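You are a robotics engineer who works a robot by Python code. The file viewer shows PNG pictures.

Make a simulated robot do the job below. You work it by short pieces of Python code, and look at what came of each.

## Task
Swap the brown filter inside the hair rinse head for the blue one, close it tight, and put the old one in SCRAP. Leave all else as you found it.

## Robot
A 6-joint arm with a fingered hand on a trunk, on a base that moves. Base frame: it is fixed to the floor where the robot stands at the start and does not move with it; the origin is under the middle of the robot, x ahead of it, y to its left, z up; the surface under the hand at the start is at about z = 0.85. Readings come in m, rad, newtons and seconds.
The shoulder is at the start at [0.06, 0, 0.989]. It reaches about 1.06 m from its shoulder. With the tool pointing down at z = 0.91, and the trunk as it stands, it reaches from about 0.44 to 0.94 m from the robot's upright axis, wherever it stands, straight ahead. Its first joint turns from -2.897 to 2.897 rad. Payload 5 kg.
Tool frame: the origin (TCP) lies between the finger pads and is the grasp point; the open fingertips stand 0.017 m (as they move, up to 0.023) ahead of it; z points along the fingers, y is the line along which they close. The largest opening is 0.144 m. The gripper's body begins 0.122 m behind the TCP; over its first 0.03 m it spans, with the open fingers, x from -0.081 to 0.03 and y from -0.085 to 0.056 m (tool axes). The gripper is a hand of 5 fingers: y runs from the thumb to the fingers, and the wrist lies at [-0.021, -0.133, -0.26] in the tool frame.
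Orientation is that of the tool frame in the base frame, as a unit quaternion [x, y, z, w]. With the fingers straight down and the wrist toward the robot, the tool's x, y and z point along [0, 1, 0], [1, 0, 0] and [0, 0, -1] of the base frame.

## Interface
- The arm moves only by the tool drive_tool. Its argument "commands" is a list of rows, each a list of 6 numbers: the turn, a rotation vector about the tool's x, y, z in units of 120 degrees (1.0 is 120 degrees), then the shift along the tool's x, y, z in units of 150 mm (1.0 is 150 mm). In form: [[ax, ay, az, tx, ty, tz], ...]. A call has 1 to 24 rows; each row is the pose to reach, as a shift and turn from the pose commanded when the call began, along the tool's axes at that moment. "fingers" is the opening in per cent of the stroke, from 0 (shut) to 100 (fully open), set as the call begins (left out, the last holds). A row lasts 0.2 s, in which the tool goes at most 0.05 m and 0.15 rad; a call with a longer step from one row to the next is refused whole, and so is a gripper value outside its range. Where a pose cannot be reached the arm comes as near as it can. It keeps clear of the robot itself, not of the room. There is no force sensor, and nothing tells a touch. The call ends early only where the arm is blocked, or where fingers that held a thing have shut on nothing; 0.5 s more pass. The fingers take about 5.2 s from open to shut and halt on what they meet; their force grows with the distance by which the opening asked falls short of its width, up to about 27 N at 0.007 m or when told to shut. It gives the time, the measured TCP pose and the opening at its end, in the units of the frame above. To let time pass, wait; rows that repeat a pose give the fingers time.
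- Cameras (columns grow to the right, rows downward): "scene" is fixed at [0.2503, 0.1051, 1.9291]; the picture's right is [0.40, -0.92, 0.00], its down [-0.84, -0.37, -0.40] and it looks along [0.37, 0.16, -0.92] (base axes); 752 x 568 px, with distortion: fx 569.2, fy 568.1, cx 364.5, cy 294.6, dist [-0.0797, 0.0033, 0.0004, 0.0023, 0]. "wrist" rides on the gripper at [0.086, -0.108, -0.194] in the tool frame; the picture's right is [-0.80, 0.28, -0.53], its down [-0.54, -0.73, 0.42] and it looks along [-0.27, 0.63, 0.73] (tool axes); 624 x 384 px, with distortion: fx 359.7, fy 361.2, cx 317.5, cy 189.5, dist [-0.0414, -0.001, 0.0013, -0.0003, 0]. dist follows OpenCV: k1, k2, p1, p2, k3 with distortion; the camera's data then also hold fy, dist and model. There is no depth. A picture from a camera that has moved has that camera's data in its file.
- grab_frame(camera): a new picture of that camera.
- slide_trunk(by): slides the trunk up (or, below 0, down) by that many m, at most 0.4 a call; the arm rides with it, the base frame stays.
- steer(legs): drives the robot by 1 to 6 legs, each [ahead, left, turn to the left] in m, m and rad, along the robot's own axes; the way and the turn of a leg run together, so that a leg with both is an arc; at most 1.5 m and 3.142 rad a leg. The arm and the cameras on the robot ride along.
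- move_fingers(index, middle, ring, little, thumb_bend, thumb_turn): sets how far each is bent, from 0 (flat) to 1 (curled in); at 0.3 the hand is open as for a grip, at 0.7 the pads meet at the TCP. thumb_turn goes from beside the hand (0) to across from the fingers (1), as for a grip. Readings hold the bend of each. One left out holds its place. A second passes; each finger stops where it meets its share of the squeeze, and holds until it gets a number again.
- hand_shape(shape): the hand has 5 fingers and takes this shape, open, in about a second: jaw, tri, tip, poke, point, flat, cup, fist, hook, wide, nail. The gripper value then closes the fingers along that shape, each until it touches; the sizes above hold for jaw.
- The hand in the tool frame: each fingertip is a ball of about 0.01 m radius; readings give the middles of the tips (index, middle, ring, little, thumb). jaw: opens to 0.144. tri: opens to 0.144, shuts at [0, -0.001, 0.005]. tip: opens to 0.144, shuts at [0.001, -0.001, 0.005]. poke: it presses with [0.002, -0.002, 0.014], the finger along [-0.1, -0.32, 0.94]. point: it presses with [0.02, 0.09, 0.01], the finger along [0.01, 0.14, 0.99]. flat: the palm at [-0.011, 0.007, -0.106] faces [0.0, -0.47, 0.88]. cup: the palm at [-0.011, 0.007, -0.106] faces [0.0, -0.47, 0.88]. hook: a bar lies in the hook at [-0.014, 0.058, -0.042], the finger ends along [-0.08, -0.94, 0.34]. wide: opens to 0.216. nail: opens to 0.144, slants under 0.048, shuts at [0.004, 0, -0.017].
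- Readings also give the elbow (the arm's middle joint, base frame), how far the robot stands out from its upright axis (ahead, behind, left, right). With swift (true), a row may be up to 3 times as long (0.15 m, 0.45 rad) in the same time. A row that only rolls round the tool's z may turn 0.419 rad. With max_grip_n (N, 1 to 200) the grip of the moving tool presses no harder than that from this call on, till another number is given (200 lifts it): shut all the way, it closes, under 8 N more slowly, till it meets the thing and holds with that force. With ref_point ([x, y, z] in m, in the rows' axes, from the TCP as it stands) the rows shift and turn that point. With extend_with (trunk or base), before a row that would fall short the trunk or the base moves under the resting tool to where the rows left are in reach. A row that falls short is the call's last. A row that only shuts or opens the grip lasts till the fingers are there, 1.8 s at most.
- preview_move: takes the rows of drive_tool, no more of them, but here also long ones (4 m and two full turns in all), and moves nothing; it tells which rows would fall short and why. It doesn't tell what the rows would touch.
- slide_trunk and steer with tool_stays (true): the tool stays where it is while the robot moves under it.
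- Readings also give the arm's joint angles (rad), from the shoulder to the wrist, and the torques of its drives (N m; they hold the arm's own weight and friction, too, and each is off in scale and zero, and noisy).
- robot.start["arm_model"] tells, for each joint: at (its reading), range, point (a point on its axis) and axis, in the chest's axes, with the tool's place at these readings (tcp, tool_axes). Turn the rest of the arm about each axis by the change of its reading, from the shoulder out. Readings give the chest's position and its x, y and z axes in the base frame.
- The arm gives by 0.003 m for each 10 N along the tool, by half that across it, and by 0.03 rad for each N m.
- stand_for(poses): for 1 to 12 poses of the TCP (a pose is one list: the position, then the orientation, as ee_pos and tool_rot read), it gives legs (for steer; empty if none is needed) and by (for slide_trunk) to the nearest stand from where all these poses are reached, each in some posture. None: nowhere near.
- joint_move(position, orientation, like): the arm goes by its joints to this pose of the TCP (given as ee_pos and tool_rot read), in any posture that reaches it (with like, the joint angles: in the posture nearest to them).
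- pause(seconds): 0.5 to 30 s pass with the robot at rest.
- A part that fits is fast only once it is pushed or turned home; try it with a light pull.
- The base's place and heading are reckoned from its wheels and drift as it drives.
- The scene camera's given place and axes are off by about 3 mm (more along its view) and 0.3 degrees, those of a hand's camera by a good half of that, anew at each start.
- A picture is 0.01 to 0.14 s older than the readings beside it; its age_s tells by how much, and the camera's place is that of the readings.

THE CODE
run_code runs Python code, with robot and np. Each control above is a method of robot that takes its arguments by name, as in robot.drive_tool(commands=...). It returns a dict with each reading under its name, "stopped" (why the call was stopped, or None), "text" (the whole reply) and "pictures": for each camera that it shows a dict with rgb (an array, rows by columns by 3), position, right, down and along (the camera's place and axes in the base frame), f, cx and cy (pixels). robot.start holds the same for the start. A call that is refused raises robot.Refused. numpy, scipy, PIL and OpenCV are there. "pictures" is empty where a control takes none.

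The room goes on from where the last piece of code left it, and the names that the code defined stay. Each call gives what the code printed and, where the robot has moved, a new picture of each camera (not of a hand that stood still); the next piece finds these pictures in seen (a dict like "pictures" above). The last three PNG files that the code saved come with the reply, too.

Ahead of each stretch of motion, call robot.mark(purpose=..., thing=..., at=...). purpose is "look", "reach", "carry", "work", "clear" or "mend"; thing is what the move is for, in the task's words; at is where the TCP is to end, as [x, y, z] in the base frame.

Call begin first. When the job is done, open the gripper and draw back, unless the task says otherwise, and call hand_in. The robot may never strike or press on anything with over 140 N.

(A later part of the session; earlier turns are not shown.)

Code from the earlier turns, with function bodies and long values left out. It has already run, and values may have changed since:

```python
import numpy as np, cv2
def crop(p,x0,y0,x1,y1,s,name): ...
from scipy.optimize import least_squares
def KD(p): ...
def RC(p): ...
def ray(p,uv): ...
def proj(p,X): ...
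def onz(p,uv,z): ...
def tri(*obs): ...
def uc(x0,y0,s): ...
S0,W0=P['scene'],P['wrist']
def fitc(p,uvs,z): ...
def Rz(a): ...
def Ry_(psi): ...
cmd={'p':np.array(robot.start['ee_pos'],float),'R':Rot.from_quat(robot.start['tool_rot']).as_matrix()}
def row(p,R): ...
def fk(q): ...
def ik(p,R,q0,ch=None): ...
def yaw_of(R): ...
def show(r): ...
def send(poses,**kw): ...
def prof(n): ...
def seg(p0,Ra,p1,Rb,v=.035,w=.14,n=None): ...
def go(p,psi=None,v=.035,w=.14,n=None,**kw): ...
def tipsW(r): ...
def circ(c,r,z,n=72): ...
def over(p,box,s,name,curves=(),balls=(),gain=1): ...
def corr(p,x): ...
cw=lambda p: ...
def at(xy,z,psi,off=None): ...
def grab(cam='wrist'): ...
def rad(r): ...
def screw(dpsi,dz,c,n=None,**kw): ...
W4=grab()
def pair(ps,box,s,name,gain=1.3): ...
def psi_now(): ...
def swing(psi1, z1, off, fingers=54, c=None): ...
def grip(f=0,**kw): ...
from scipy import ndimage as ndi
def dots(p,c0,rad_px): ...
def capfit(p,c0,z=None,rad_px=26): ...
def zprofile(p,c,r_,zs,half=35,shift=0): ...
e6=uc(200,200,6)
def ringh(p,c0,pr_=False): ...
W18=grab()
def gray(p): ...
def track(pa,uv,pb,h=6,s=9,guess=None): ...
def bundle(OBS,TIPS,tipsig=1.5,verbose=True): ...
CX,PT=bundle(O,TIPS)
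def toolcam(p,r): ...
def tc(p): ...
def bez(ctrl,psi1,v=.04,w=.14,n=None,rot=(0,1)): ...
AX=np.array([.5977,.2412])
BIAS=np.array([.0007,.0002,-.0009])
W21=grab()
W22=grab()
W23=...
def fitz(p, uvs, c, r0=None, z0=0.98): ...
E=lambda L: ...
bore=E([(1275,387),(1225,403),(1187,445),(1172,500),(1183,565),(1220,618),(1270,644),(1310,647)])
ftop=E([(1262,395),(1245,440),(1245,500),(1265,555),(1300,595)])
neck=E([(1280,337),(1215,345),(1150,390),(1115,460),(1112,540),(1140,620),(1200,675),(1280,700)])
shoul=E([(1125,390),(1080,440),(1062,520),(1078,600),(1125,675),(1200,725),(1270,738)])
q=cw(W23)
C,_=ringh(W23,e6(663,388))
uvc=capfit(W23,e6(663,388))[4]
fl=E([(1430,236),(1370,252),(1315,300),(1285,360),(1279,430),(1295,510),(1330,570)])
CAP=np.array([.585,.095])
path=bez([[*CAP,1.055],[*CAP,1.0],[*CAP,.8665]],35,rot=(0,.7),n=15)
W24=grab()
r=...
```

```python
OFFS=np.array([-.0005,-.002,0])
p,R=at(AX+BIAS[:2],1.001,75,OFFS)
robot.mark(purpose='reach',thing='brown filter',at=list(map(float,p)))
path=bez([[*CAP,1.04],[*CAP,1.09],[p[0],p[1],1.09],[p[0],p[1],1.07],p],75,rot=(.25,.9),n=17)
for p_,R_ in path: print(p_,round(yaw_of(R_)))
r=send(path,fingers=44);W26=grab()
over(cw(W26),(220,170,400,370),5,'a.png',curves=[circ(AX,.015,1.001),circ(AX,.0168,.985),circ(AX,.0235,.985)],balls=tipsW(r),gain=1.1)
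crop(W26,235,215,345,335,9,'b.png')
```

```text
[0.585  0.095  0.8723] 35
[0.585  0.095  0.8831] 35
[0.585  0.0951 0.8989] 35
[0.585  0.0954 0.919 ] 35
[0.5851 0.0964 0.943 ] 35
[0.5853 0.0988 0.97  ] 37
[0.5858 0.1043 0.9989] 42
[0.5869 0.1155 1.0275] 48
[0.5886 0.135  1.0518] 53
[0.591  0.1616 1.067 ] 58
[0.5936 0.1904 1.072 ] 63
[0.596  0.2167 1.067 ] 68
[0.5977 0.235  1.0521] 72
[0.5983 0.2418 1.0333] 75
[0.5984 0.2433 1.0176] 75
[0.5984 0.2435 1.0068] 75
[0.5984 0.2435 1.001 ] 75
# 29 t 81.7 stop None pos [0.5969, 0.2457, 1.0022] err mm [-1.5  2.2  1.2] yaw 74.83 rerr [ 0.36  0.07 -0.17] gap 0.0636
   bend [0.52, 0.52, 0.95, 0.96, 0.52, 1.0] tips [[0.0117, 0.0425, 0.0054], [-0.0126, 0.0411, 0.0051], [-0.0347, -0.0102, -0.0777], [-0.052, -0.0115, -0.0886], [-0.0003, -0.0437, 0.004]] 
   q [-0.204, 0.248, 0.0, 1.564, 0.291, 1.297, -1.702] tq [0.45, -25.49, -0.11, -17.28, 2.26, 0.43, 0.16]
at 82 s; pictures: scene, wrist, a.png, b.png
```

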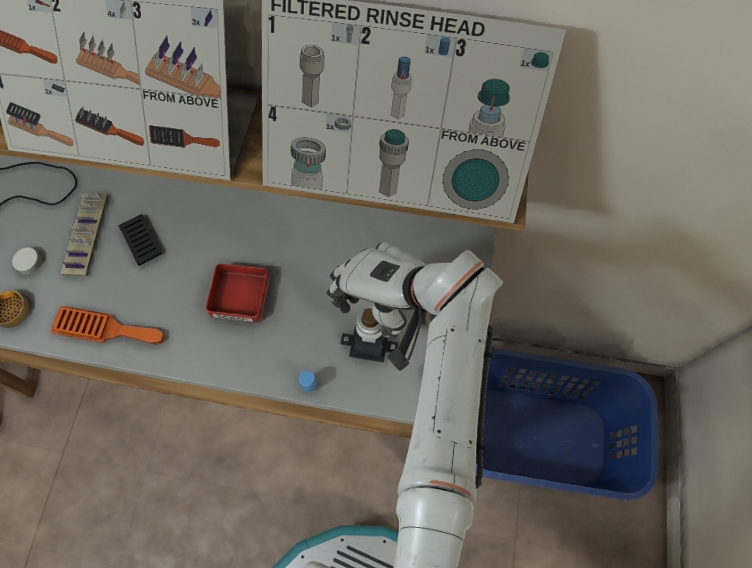

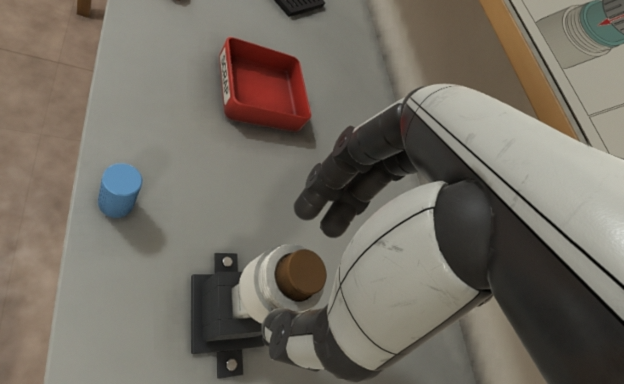

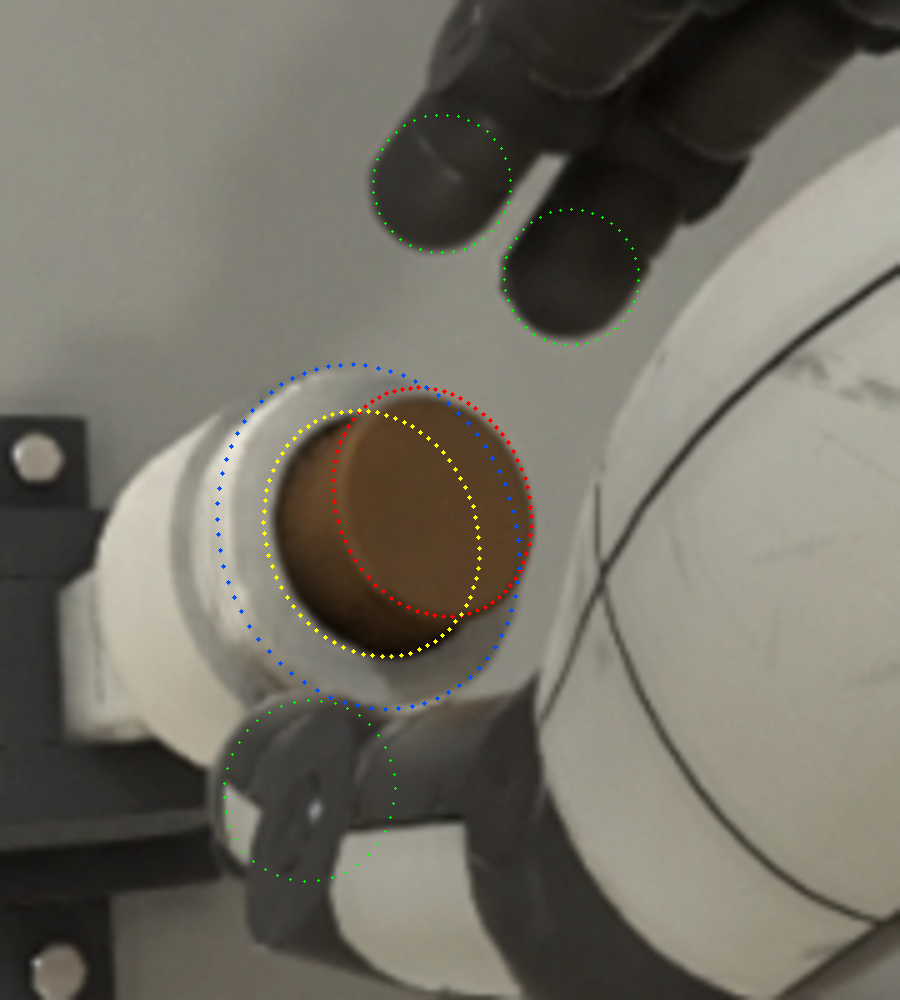

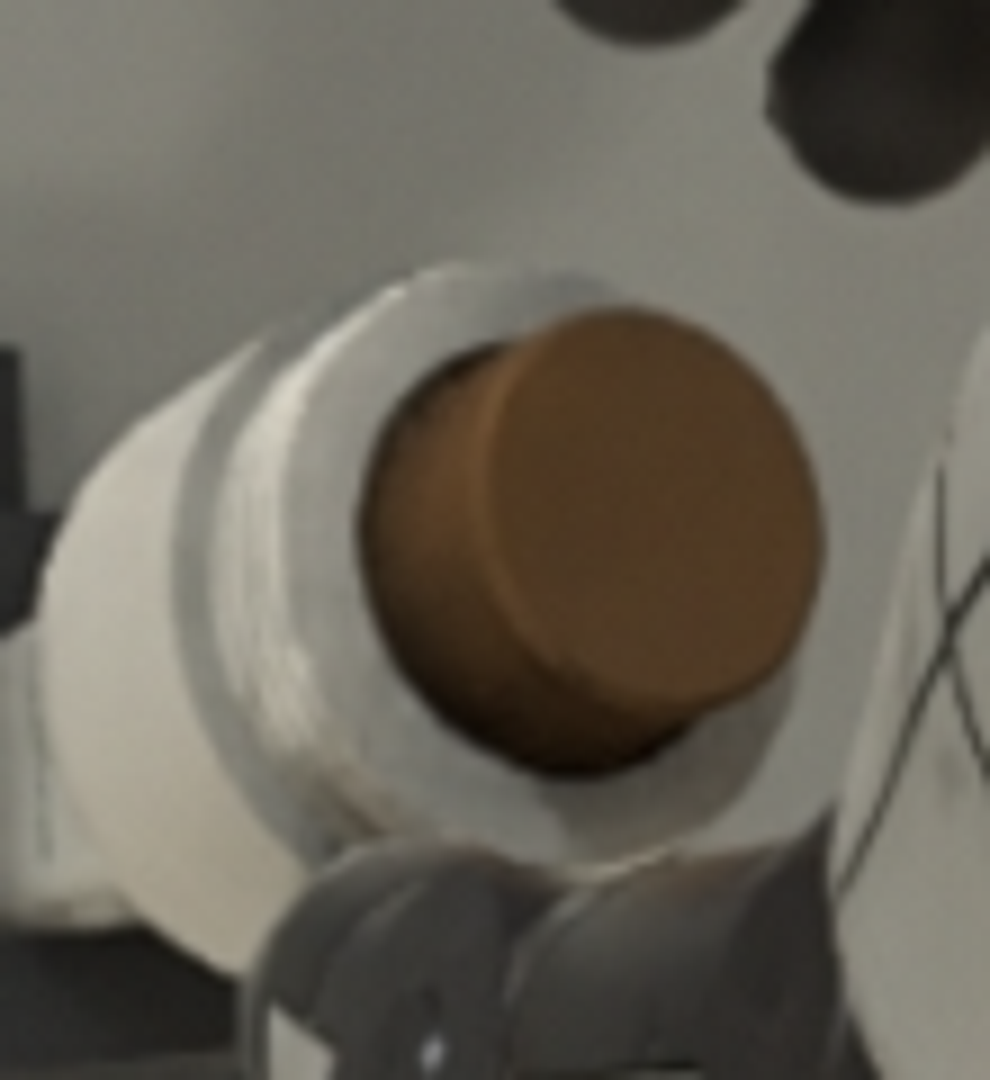

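```python
b9=uc(235,215,9)
ft=[b9(*q) for q in [(478,480),(492,390),(545,328),(620,305),(710,335),(785,420),(823,540),(800,645),(740,700),(660,715),(570,675),(505,590)]]
bo=[b9(*q) for q in [(500,343),(430,375),(378,445),(360,530),(378,625),(435,715),(510,765),(580,780),(650,760),(700,717)]]
nk=[b9(*q) for q in [(610,290),(500,262),(400,290),(320,375),(284,500),(305,650),(400,790),(690,845),(765,770),(795,680)]]
print('ftop',fitc(tc(W26),ft,.001),'bore',fitc(tc(W26),bo,.0165),'neck',fitc(tc(W26),nk,.0165))
p=cmd['p']+cmd['R']@np.array([0,-.0012,0])
r=send([(p,cmd['R'].copy())]*8,fingers=0,max_grip_n=9);W27=grab();rad(r)
PF0=(cmd['p'].copy(),cmd['R'].copy())
if .012<r['finger_gap']<.032:
    robot.mark(purpose='carry',thing='brown filter',at=[.58,.521,.904])
    r=go(cmd['p']+[0,0,.055],n=8);W28=grab()
    pair([W27,W28],(200,200,350,345),6,'b.png',gain=1.1)
```

```text
ftop (array([-0.003 , -0.0044]), np.float64(0.014625077970144784), np.float64(0.0002723274395033345)) bore (array([-0.0035, -0.0036]), np.float64(0.016556800958436847), np.float64(4.3766628815137175e-05)) neck (array([-0.0035, -0.0038]), np.float64(0.022810552983988933), np.float64(0.0003270245322192219))
# 30 t 83.8 stop None pos [0.5964, 0.2433, 1.0025] err mm [-1.7  1.   1.5] yaw 74.83 rerr [ 0.36  0.07 -0.17] gap 0.0228
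   bend [0.66, 0.63, 0.95, 0.96, 0.62, 1.0] tips [[0.0121, 0.0158, 0.0059], [-0.0113, 0.0224, 0.0056], [-0.0347, -0.0102, -0.0777], [-0.052, -0.0115, -0.0886], [-0.0002, -0.0272, 0.0053]] 
   q [-0.201, 0.248, 0.0, 1.564, 0.291, 1.3, -1.705] tq [0.32, -25.24, -0.11, -17.08, 2.13, 0.31, 0.15]
tip r [0.0224 0.0259 0.0255] z [0.9967 0.997  0.997 ] ang [ 113.2953   53.3673 -108.81  ]
# 31 t 85.8 stop None pos [0.5985, 0.243, 1.0579] err mm [0.4 0.7 1.9] yaw 74.83 rerr [ 0.36  0.07 -0.17] gap 0.0202
   bend [0.66, 0.64, 1.0, 1.0, 0.63, 1.0] tips [[0.0122, 0.0163, 0.0058], [-0.0125, 0.021, 0.0067], [-0.0356, -0.006, -0.0926], [-0.0521, -0.0087, -0.1001], [-0.0005, -0.0245, 0.0039]] 
   q [-0.201, 0.237, 0.0, 1.442, 0.209, 1.433, -1.667] tq [1.15, -25.57, -0.79, -17.16, 2.17, 0.33, 0.1]
at 86 s; pictures: scene, wrist, b.png
```

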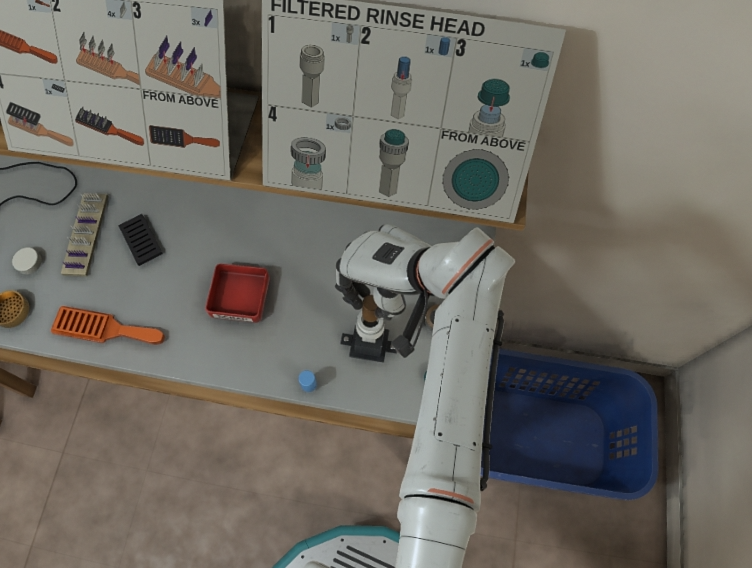

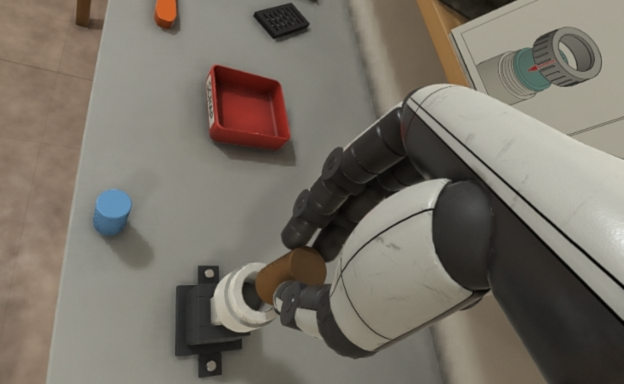

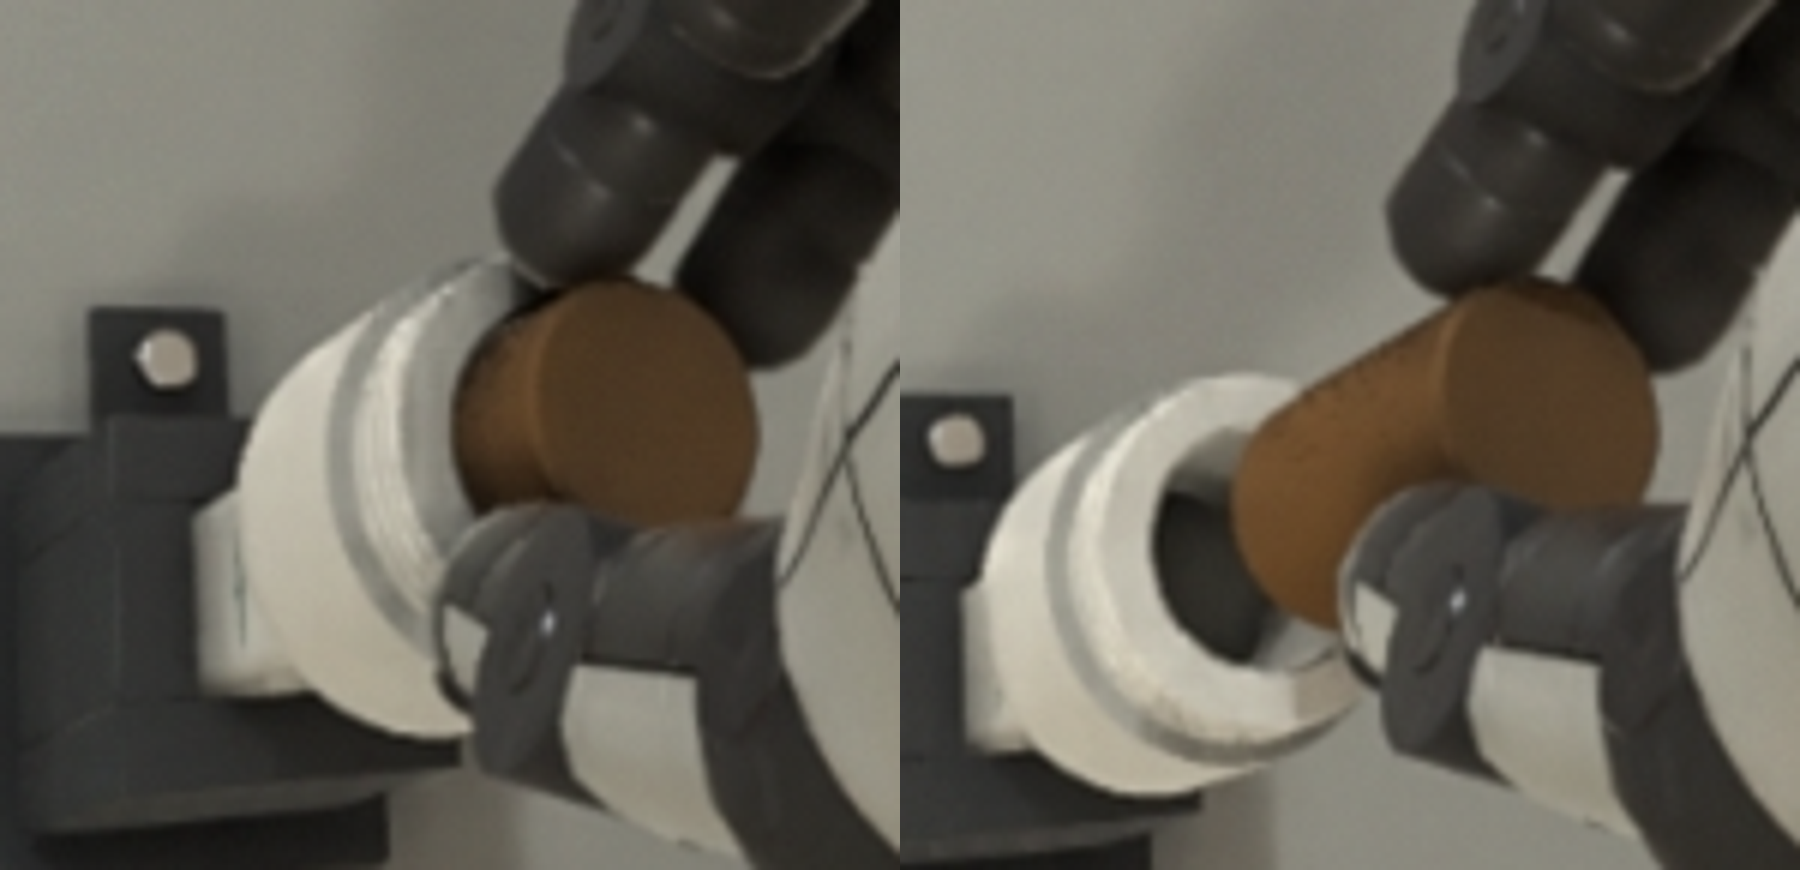

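```python
TR=np.array([.579,.523])
path=bez([[*TR,1.07],[*TR,1.02],[*TR,.904]],75,n=14)
for p_,R_ in path: print(p_,round(yaw_of(R_)))
print(robot.preview_move(commands=[row(*x) for x in path])['text'])
r=send(path);W29=grab()
pair([W28,W29],(200,200,350,345),6,'b.png',gain=1.1)
```

```text
[0.5976 0.2505 1.0564] 75
[0.5965 0.2668 1.0571] 75
[0.5948 0.2904 1.0578] 75
[0.5928 0.3205 1.0583] 75
[0.5904 0.3556 1.0578] 75
[0.5878 0.3943 1.0555] 75
[0.585  0.4345 1.0498] 75
[0.5824 0.473  1.0375] 75
[0.5803 0.5034 1.0139] 75
[0.5794 0.5179 0.982 ] 75
[0.5791 0.522  0.9522] 75
[0.579  0.5229 0.9285] 75
[0.579  0.523  0.9123] 75
[0.579 0.523 0.904] 75
every row is in reach
fingertips at the last pose, as now bent (base frame): [[0.571, 0.542, 0.9], [0.595, 0.541, 0.9], [0.61, 0.509, 0.999], [0.626, 0.502, 1.005], [0.572, 0.5, 0.902]]
# 32 t 89.1 stop None pos [0.5767, 0.5238, 0.9064] err mm [-2.3  0.8  2.4] yaw 74.83 rerr [ 0.24  0.08 -0.17] gap 0.0216
   bend [0.67, 0.65, 1.0, 1.0, 0.63, 1.0] tips [[0.0119, 0.0154, 0.0041], [-0.0124, 0.0198, 0.0045], [-0.0356, -0.006, -0.0926], [-0.0521, -0.0087, -0.1001], [-0.0005, -0.0245, 0.0039]] 
   q [-0.656, 0.604, 0.0, 1.285, 0.302, 0.92, -1.192] tq [1.06, -32.1, -0.91, -17.53, 1.32, -0.74, 0.12]
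at 89 s; pictures: scene, wrist, b.png
```

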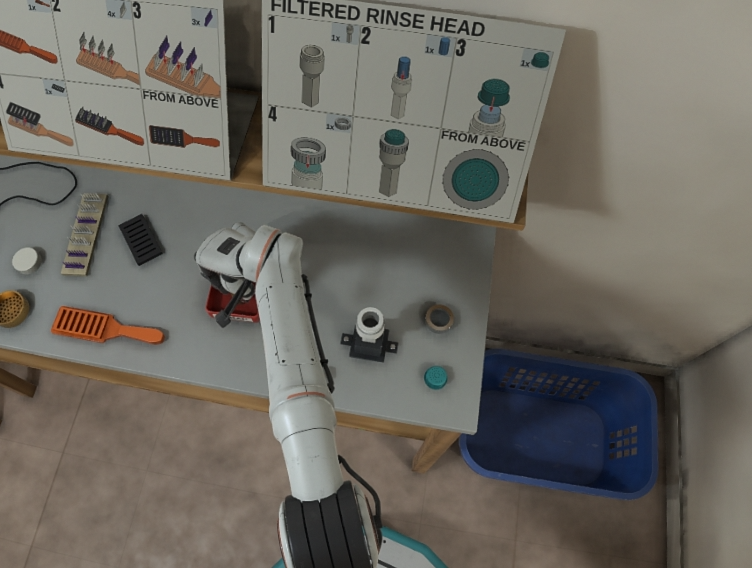

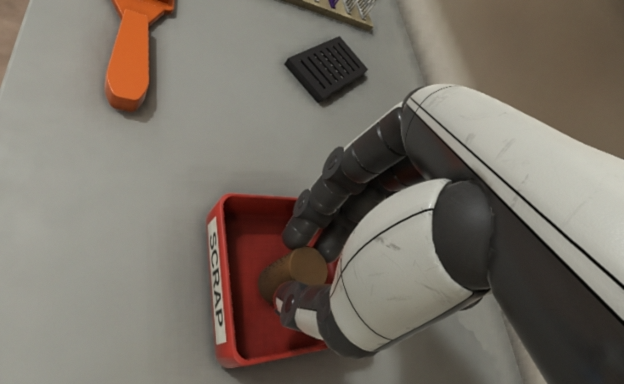

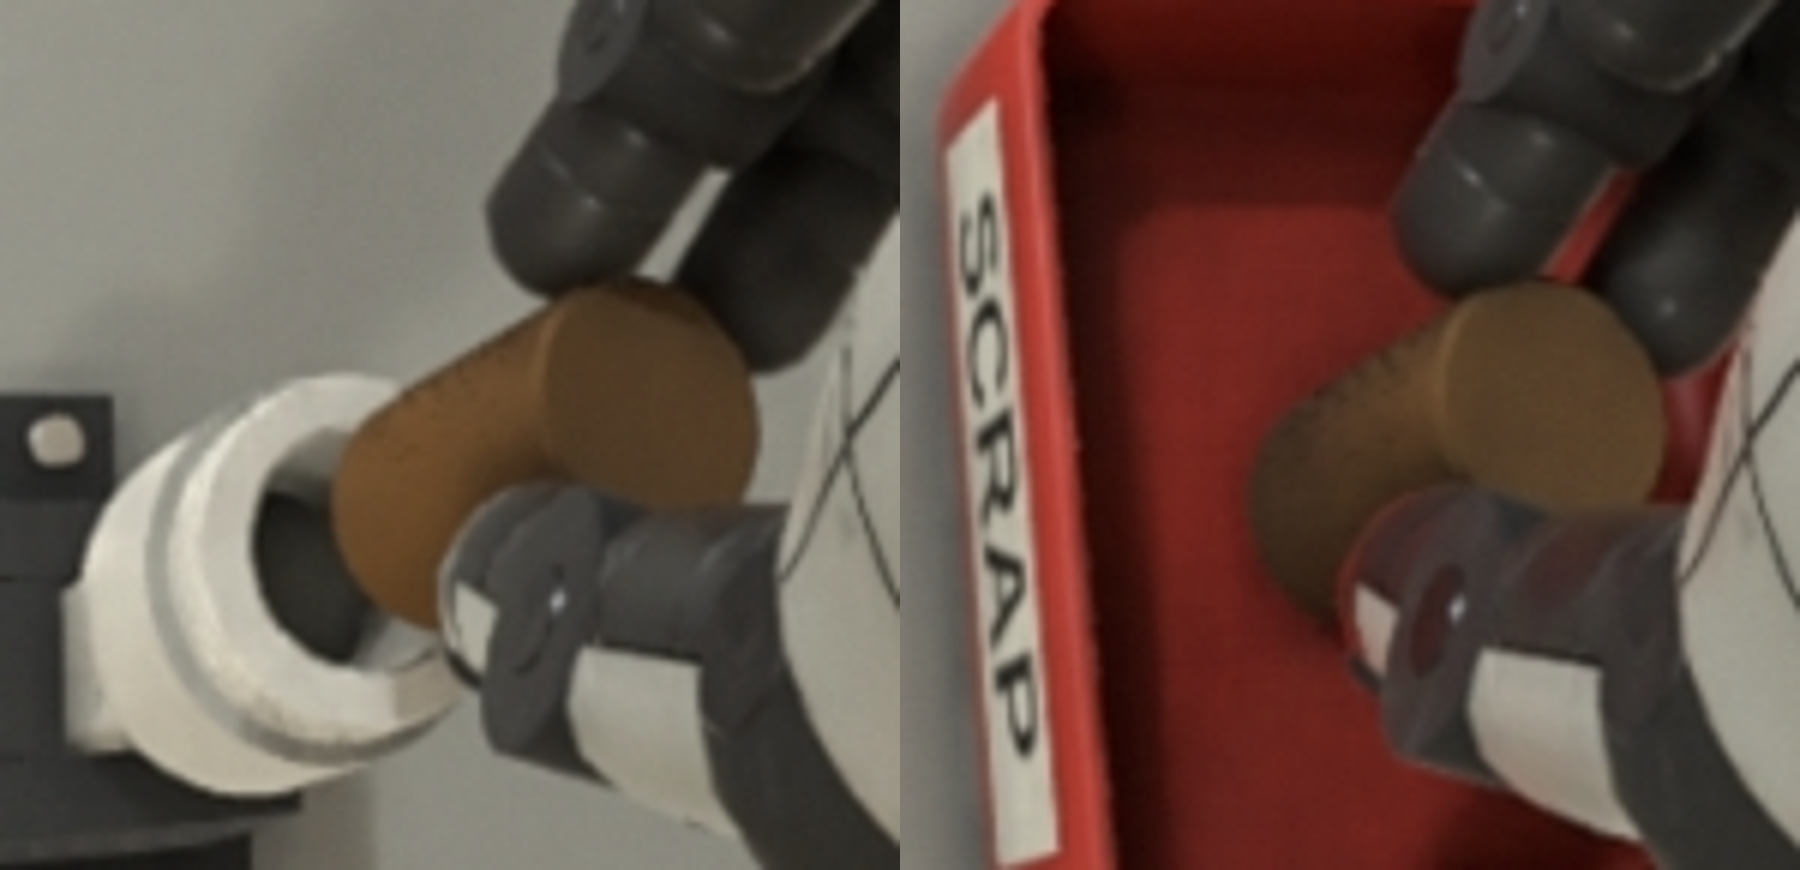

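```python
robot.mark(purpose='clear',thing='brown filter',at=[.579,.523,.905])
r=grip(44);W30=grab()
def bluetop(p):
    a=p['rgb'].astype(int);m=(a[...,2]>a[...,0]+55)&(a[...,2]>150)
    lab,n=ndi.label(m);i=1+np.argmax(ndi.sum(m,lab,range(1,n+1)));mm=lab==i
    bmax=np.percentile(a[...,2][mm],80);mm=ndi.binary_opening(mm&(a[...,2]>bmax-14),iterations=2)
    v,u=np.nonzero(mm);return u.mean(),v.mean()
for w in (W0,W4,W18,W21,W23,W26,W28): print(onz(cw(w),bluetop(w),.9))
BL=np.array([.4722,.3146])
OFFS=np.array([-.0008,-.003,0])
p,R=at(BL+[.0015,-.0005],.8994,75,OFFS)
robot.mark(purpose='reach',thing='blue filter',at=list(map(float,p)))
path=bez([[*TR,.97],[*TR,1.0],[p[0],p[1],1.0],[p[0],p[1],.98],p],75,n=14)
for p_,R_ in path: print(p_,round(yaw_of(R_)))
pv=robot.preview_move(commands=[row(*x) for x in path])['text'];print(pv)
if pv.startswith('every'):
    r=send(path,fingers=44);W31=grab()
    pair([W30,W31],(220,180,370,345),6,'b.png',gain=1.1)
```

```text
# 33 t 90.7 stop None pos [0.5773, 0.5244, 0.9039] err mm [-1.7  1.4 -0.1] yaw 74.83 rerr [ 0.13  0.1  -0.17] gap 0.0637
   bend [0.52, 0.53, 0.96, 0.96, 0.53, 1.0] tips [[0.012, 0.0424, 0.0048], [-0.0132, 0.0411, 0.0048], [-0.0349, -0.0105, -0.0791], [-0.0522, -0.0124, -0.0883], [0.0, -0.0423, 0.0039]] 
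   q [-0.656, 0.606, 0.0, 1.285, 0.304, 0.918, -1.192] tq [0.09, -33.52, -0.29, -18.29, 1.5, -0.66, 0.12]
[0.4725 0.3153 0.9   ]
[0.4704 0.3123 0.9   ]
[0.4725 0.3163 0.9   ]
[0.4721 0.314  0.9   ]
[0.4699 0.3161 0.9   ]
[0.4723 0.3147 0.9   ]
[0.4727 0.3162 0.9   ]
[0.579  0.523  0.9112] 75
[0.5787 0.5224 0.9253] 75
[0.5763 0.5178 0.945 ] 75
[0.5685 0.5025 0.9644] 75
[0.5559 0.4778 0.9769] 75
[0.5409 0.4485 0.9837] 75
[0.5248 0.4171 0.9861] 75
[0.5088 0.3858 0.9842] 75
[0.4938 0.3565 0.9772] 75
[0.4817 0.3328 0.9627] 75
[0.4754 0.3205 0.9409] 75
[0.4739 0.3176 0.9207] 75
[0.4737 0.3172 0.9066] 75
[0.4737 0.3172 0.8994] 75
every row is in reach
fingertips at the last pose, as now bent (base frame): [[0.472, 0.362, 0.896], [0.496, 0.354, 0.896], [0.504, 0.298, 0.98], [0.52, 0.293, 0.989], [0.462, 0.276, 0.897]]
# 34 t 94.0 stop None pos [0.4707, 0.3189, 0.9006] err mm [-3.   1.7  1.2] yaw 74.94 rerr [ 0.14  0.21 -0.06] gap 0.0638
   bend [0.52, 0.53, 0.95, 0.96, 0.53, 1.0] tips [[0.012, 0.0424, 0.0048], [-0.0132, 0.0411, 0.0048], [-0.0349, -0.0105, -0.0791], [-0.0522, -0.0124, -0.0883], [0.0, -0.0423, 0.0039]] 
   q [-0.431, 0.073, 0.0, 2.037, 0.536, 0.86, -1.604] tq [1.2, -21.49, -0.53, -16.7, 1.8, 0.08, 0.21]
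at 94 s; pictures: scene, wrist, b.png
```

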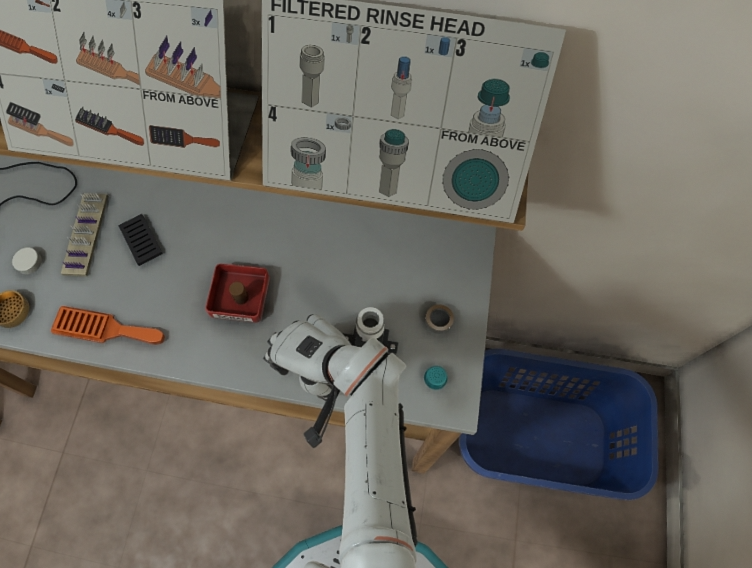

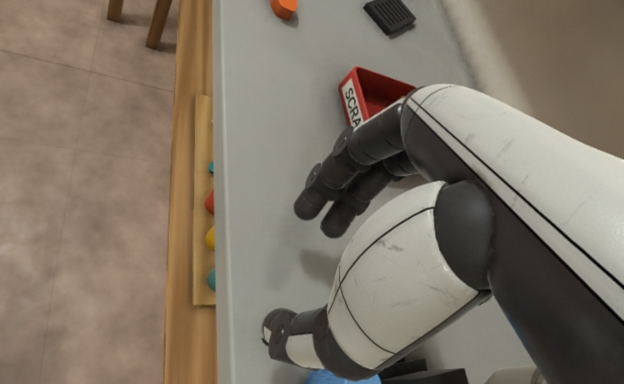

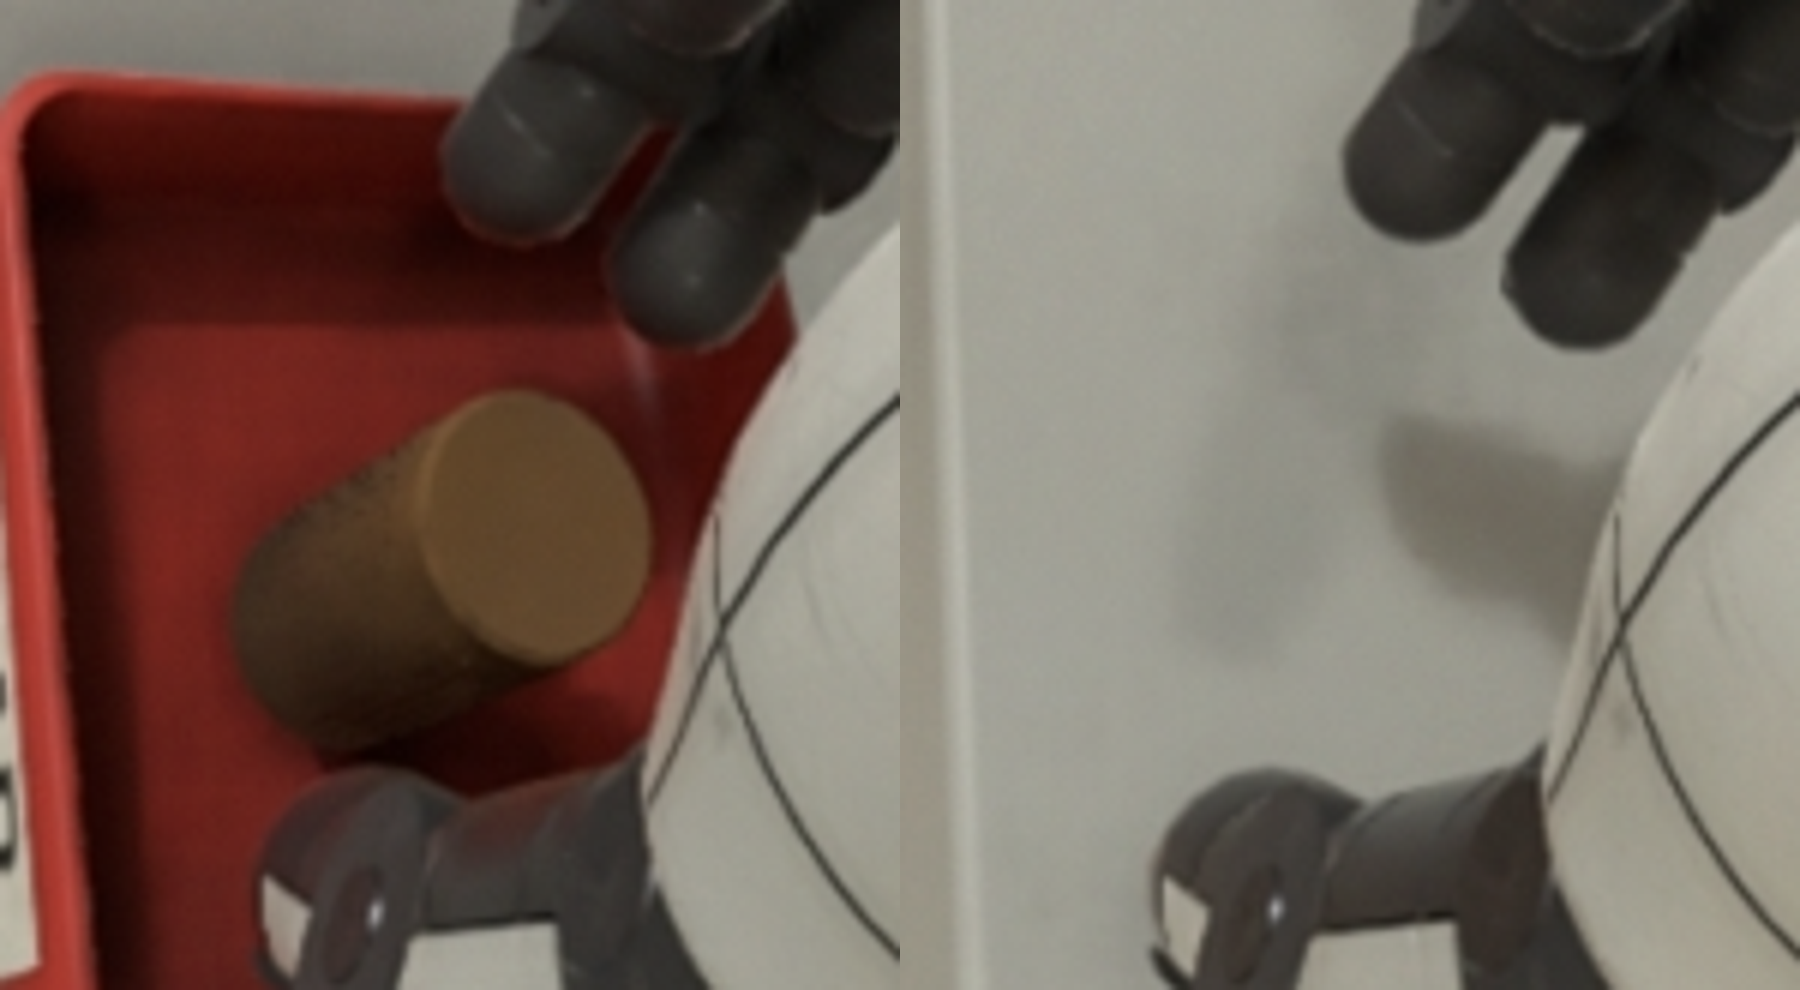

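```python
W32=grab();S32=grab('scene')
pair([W31,seen['wrist'],W32],(270,300,470,384),3,'a.png')
crop(W32,260,290,560,384,5,'c.png')
crop(S32,250,290,460,460,6,'b.png')
for uv in [(306,383),(318,372),(380,378),(345,383)]: print(onz(cw(W32),uv,.865),onz(cw(W32),uv,.9))
print(robot.grab_frame(camera='wrist').get('clock'))
```

```text
[0.4989 0.2509 0.865 ] [0.4783 0.2481 0.9   ]
[0.5078 0.2584 0.865 ] [0.4859 0.2546 0.9   ]
[0.5631 0.26   0.865 ] [0.5328 0.2559 0.9   ]
[0.5308 0.2538 0.865 ] [0.5054 0.2506 0.9   ]
None
at 94 s; pictures: a.png, c.png, b.png
```

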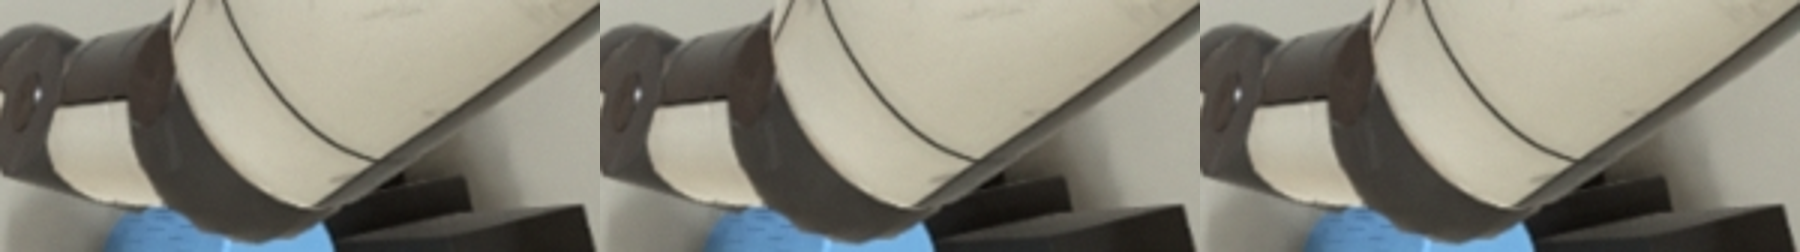

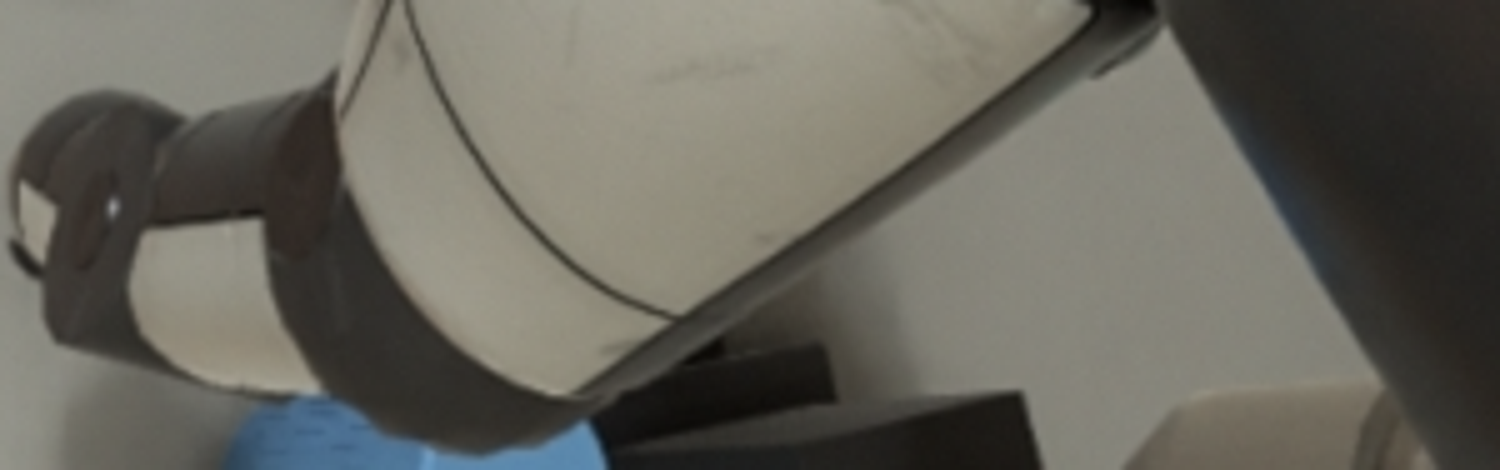

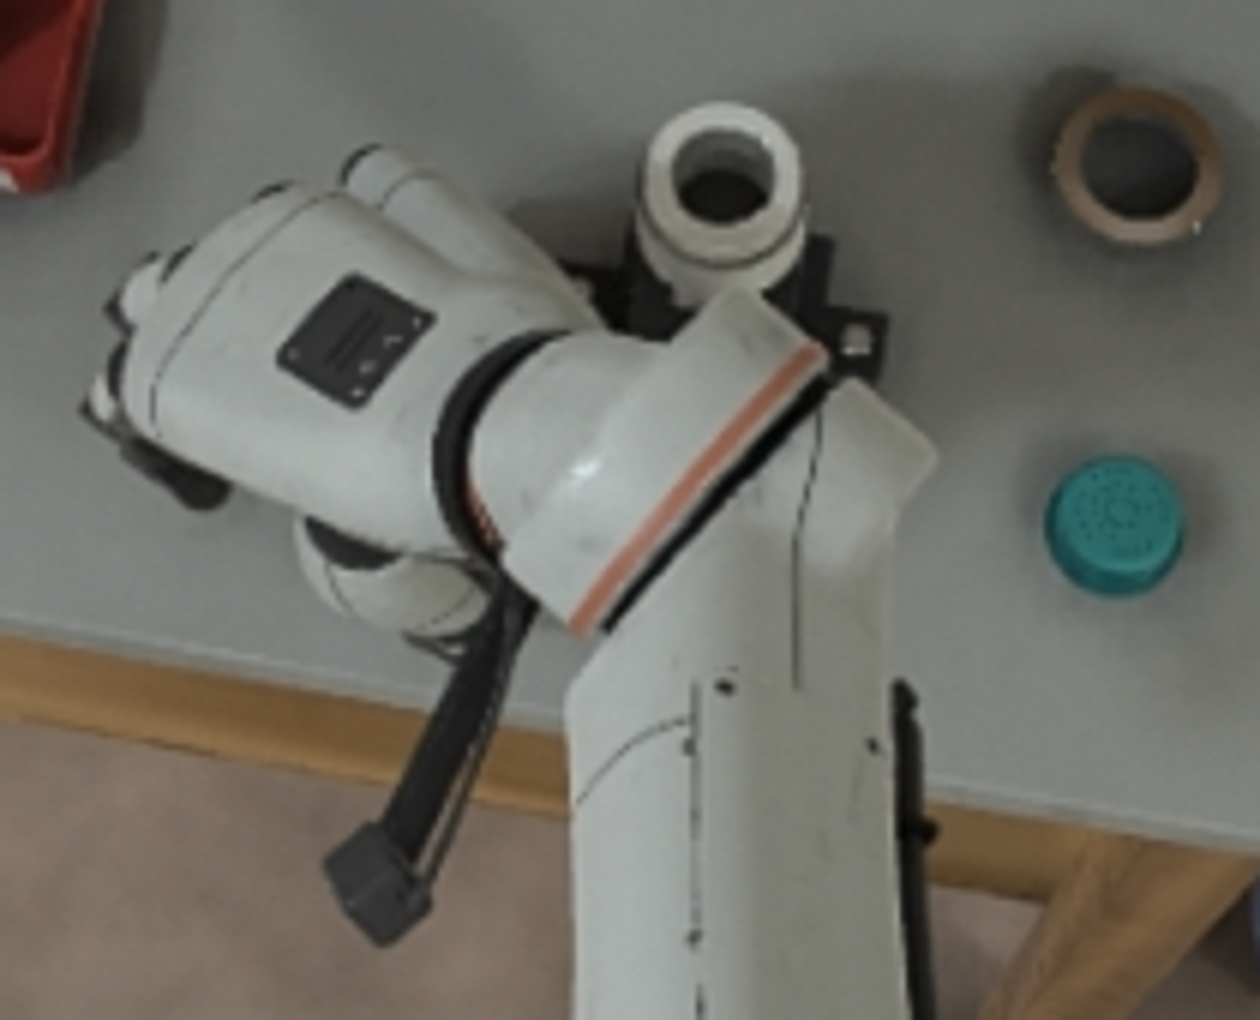

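```python
def ss(x): x=np.clip(x,0,1);return x*x*(3-2*x)
def trap(n,k=3):
    v=np.minimum(1,np.minimum(np.arange(1,n+1),np.arange(n,0,-1))/k);return np.cumsum(v)/v.sum()
print(onz(cw(W32),(373,390),.9))
p0=cmd['p'].copy();tgt=np.array([.522,.243]);n=23;path=[]
for i,s in enumerate(trap(n),1):
    xy=p0[:2]+(tgt-p0[:2])*ss((i-6)/16);z=p0[2]+(1.02-p0[2])*ss(i/9)-.035*ss((i-16)/7)
    path.append((np.r_[xy,z],Ry_(75-165*s)))
robot.mark(purpose='mend',thing='blue filter',at=[.525,.245,.9])
pv=robot.preview_move(commands=[row(*x) for x in path]+[row([.525,.243,.9],Ry_(-90))])['text'];print(pv)
if pv.startswith('every'):
    r=send(path);W33=grab();S33=grab('scene')
    crop(W33,120,130,400,384,4,'a.png');crop(S33,250,290,460,460,6,'b.png')
```

```text
[0.527  0.2486 0.9   ]
every row is in reach
fingertips at the last pose, as now bent (base frame): [[0.536, 0.202, 0.896], [0.511, 0.203, 0.896], [0.489, 0.254, 0.98], [0.472, 0.255, 0.989], [0.524, 0.287, 0.897]]
# 35 t 98.9 stop None pos [0.5211, 0.2447, 0.985] err mm [-0.9  1.7  0. ] yaw -90.0 rerr [ 0.23  0.   -0.  ] gap 0.0638
   bend [0.52, 0.53, 0.95, 0.96, 0.53, 1.0] tips [[0.012, 0.0424, 0.0048], [-0.0132, 0.0411, 0.0048], [-0.0349, -0.0105, -0.0791], [-0.0522, -0.0124, -0.0883], [0.0, -0.0423, 0.0039]] 
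   q [-0.707, 0.384, 0.0, 1.417, -1.264, 2.206, 1.508] tq [1.31, -26.67, -0.4, -15.21, -1.91, -0.11, 0.1]
at 99 s; pictures: scene, wrist, a.png, b.png
```

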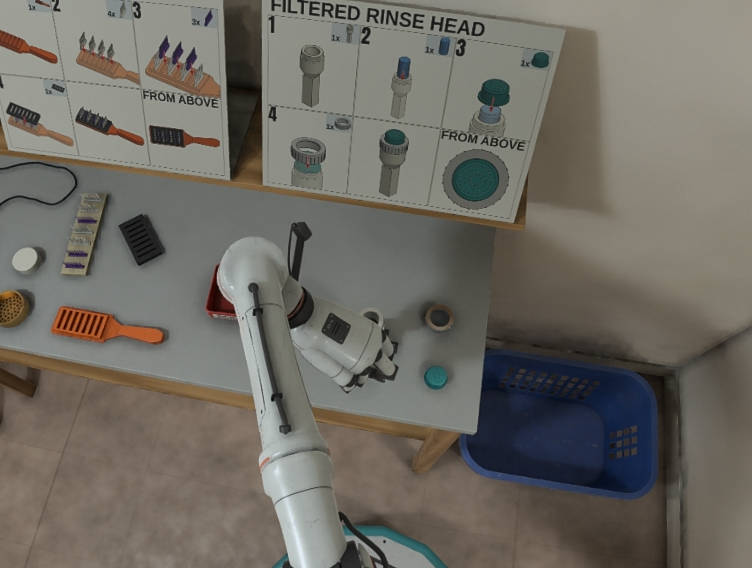

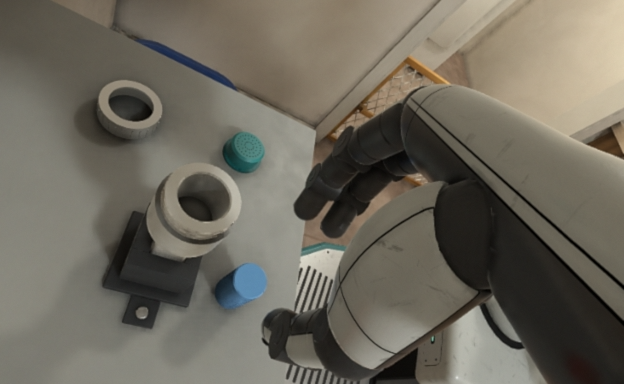

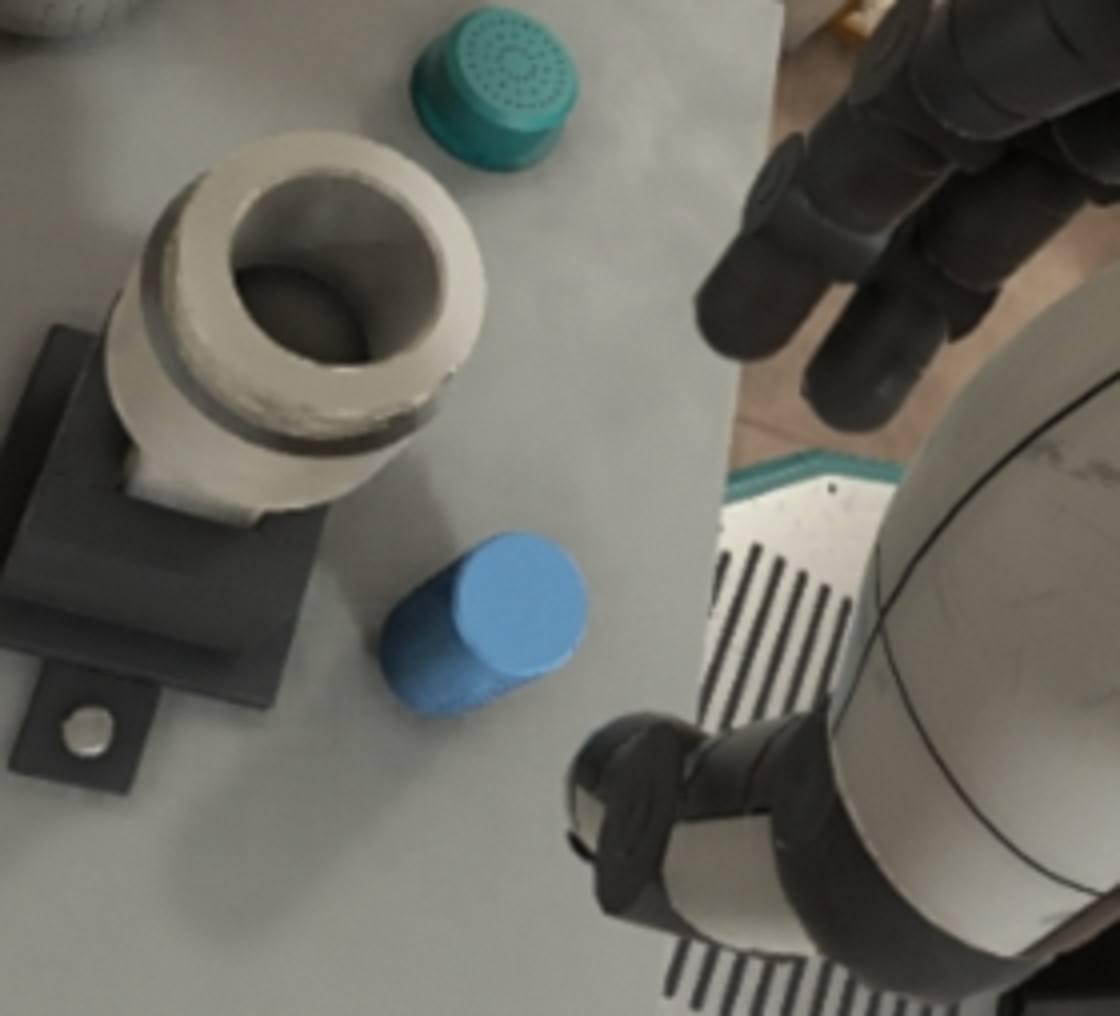

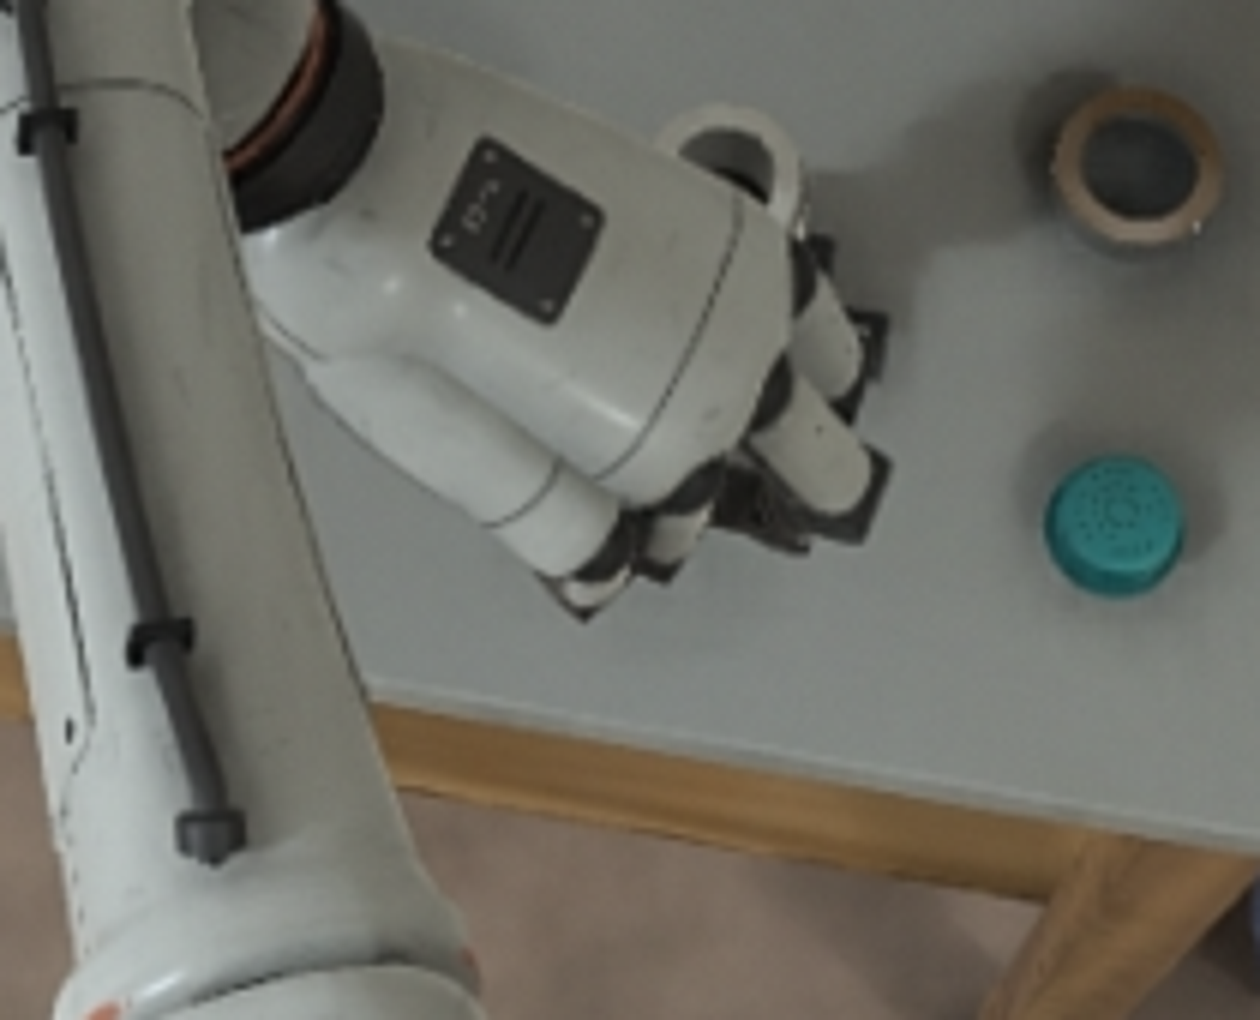

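```python
a10=uc(120,130,4);q=cw(W33)
print('blue',onz(q,a10(521,604),.9),onz(q,bluetop(W33),.9))
print('screwL',onz(q,a10(89,730),PT['screwL'][2]),PT['screwL'])
bo33=[a10(*x) for x in [(232,260),(250,210),(290,178),(335,170),(390,188),(428,228),(443,280),(428,330),(385,361),(340,367),(285,350),(248,310)]]
for z in (.983,.985,.987): print('bore',z,fitc(q,bo33,z))
print('cap',onz(q,a10(518,63),.8725),'ring',onz(q,(130,104),.868))
crop(W33,140,150,280,320,7,'a.png')
```

```text
blue [0.5265 0.2382 0.9   ] [0.5261 0.2383 0.9   ]
screwL [0.5856 0.2872 0.8579] [0.5865 0.2863 0.8579]
bore 0.983 (array([0.5965, 0.24  ]), np.float64(0.016121776596714023), np.float64(0.00024463076270981774))
bore 0.985 (array([0.5965, 0.2411]), np.float64(0.015957975708403238), np.float64(0.00024214525895668276))
bore 0.987 (array([0.5966, 0.2423]), np.float64(0.015794174820101054), np.float64(0.00023965975520358617))
cap [0.5821 0.0943 0.8725] ring [0.6985 0.1314 0.868 ]
at 99 s; pictures: a.png
```

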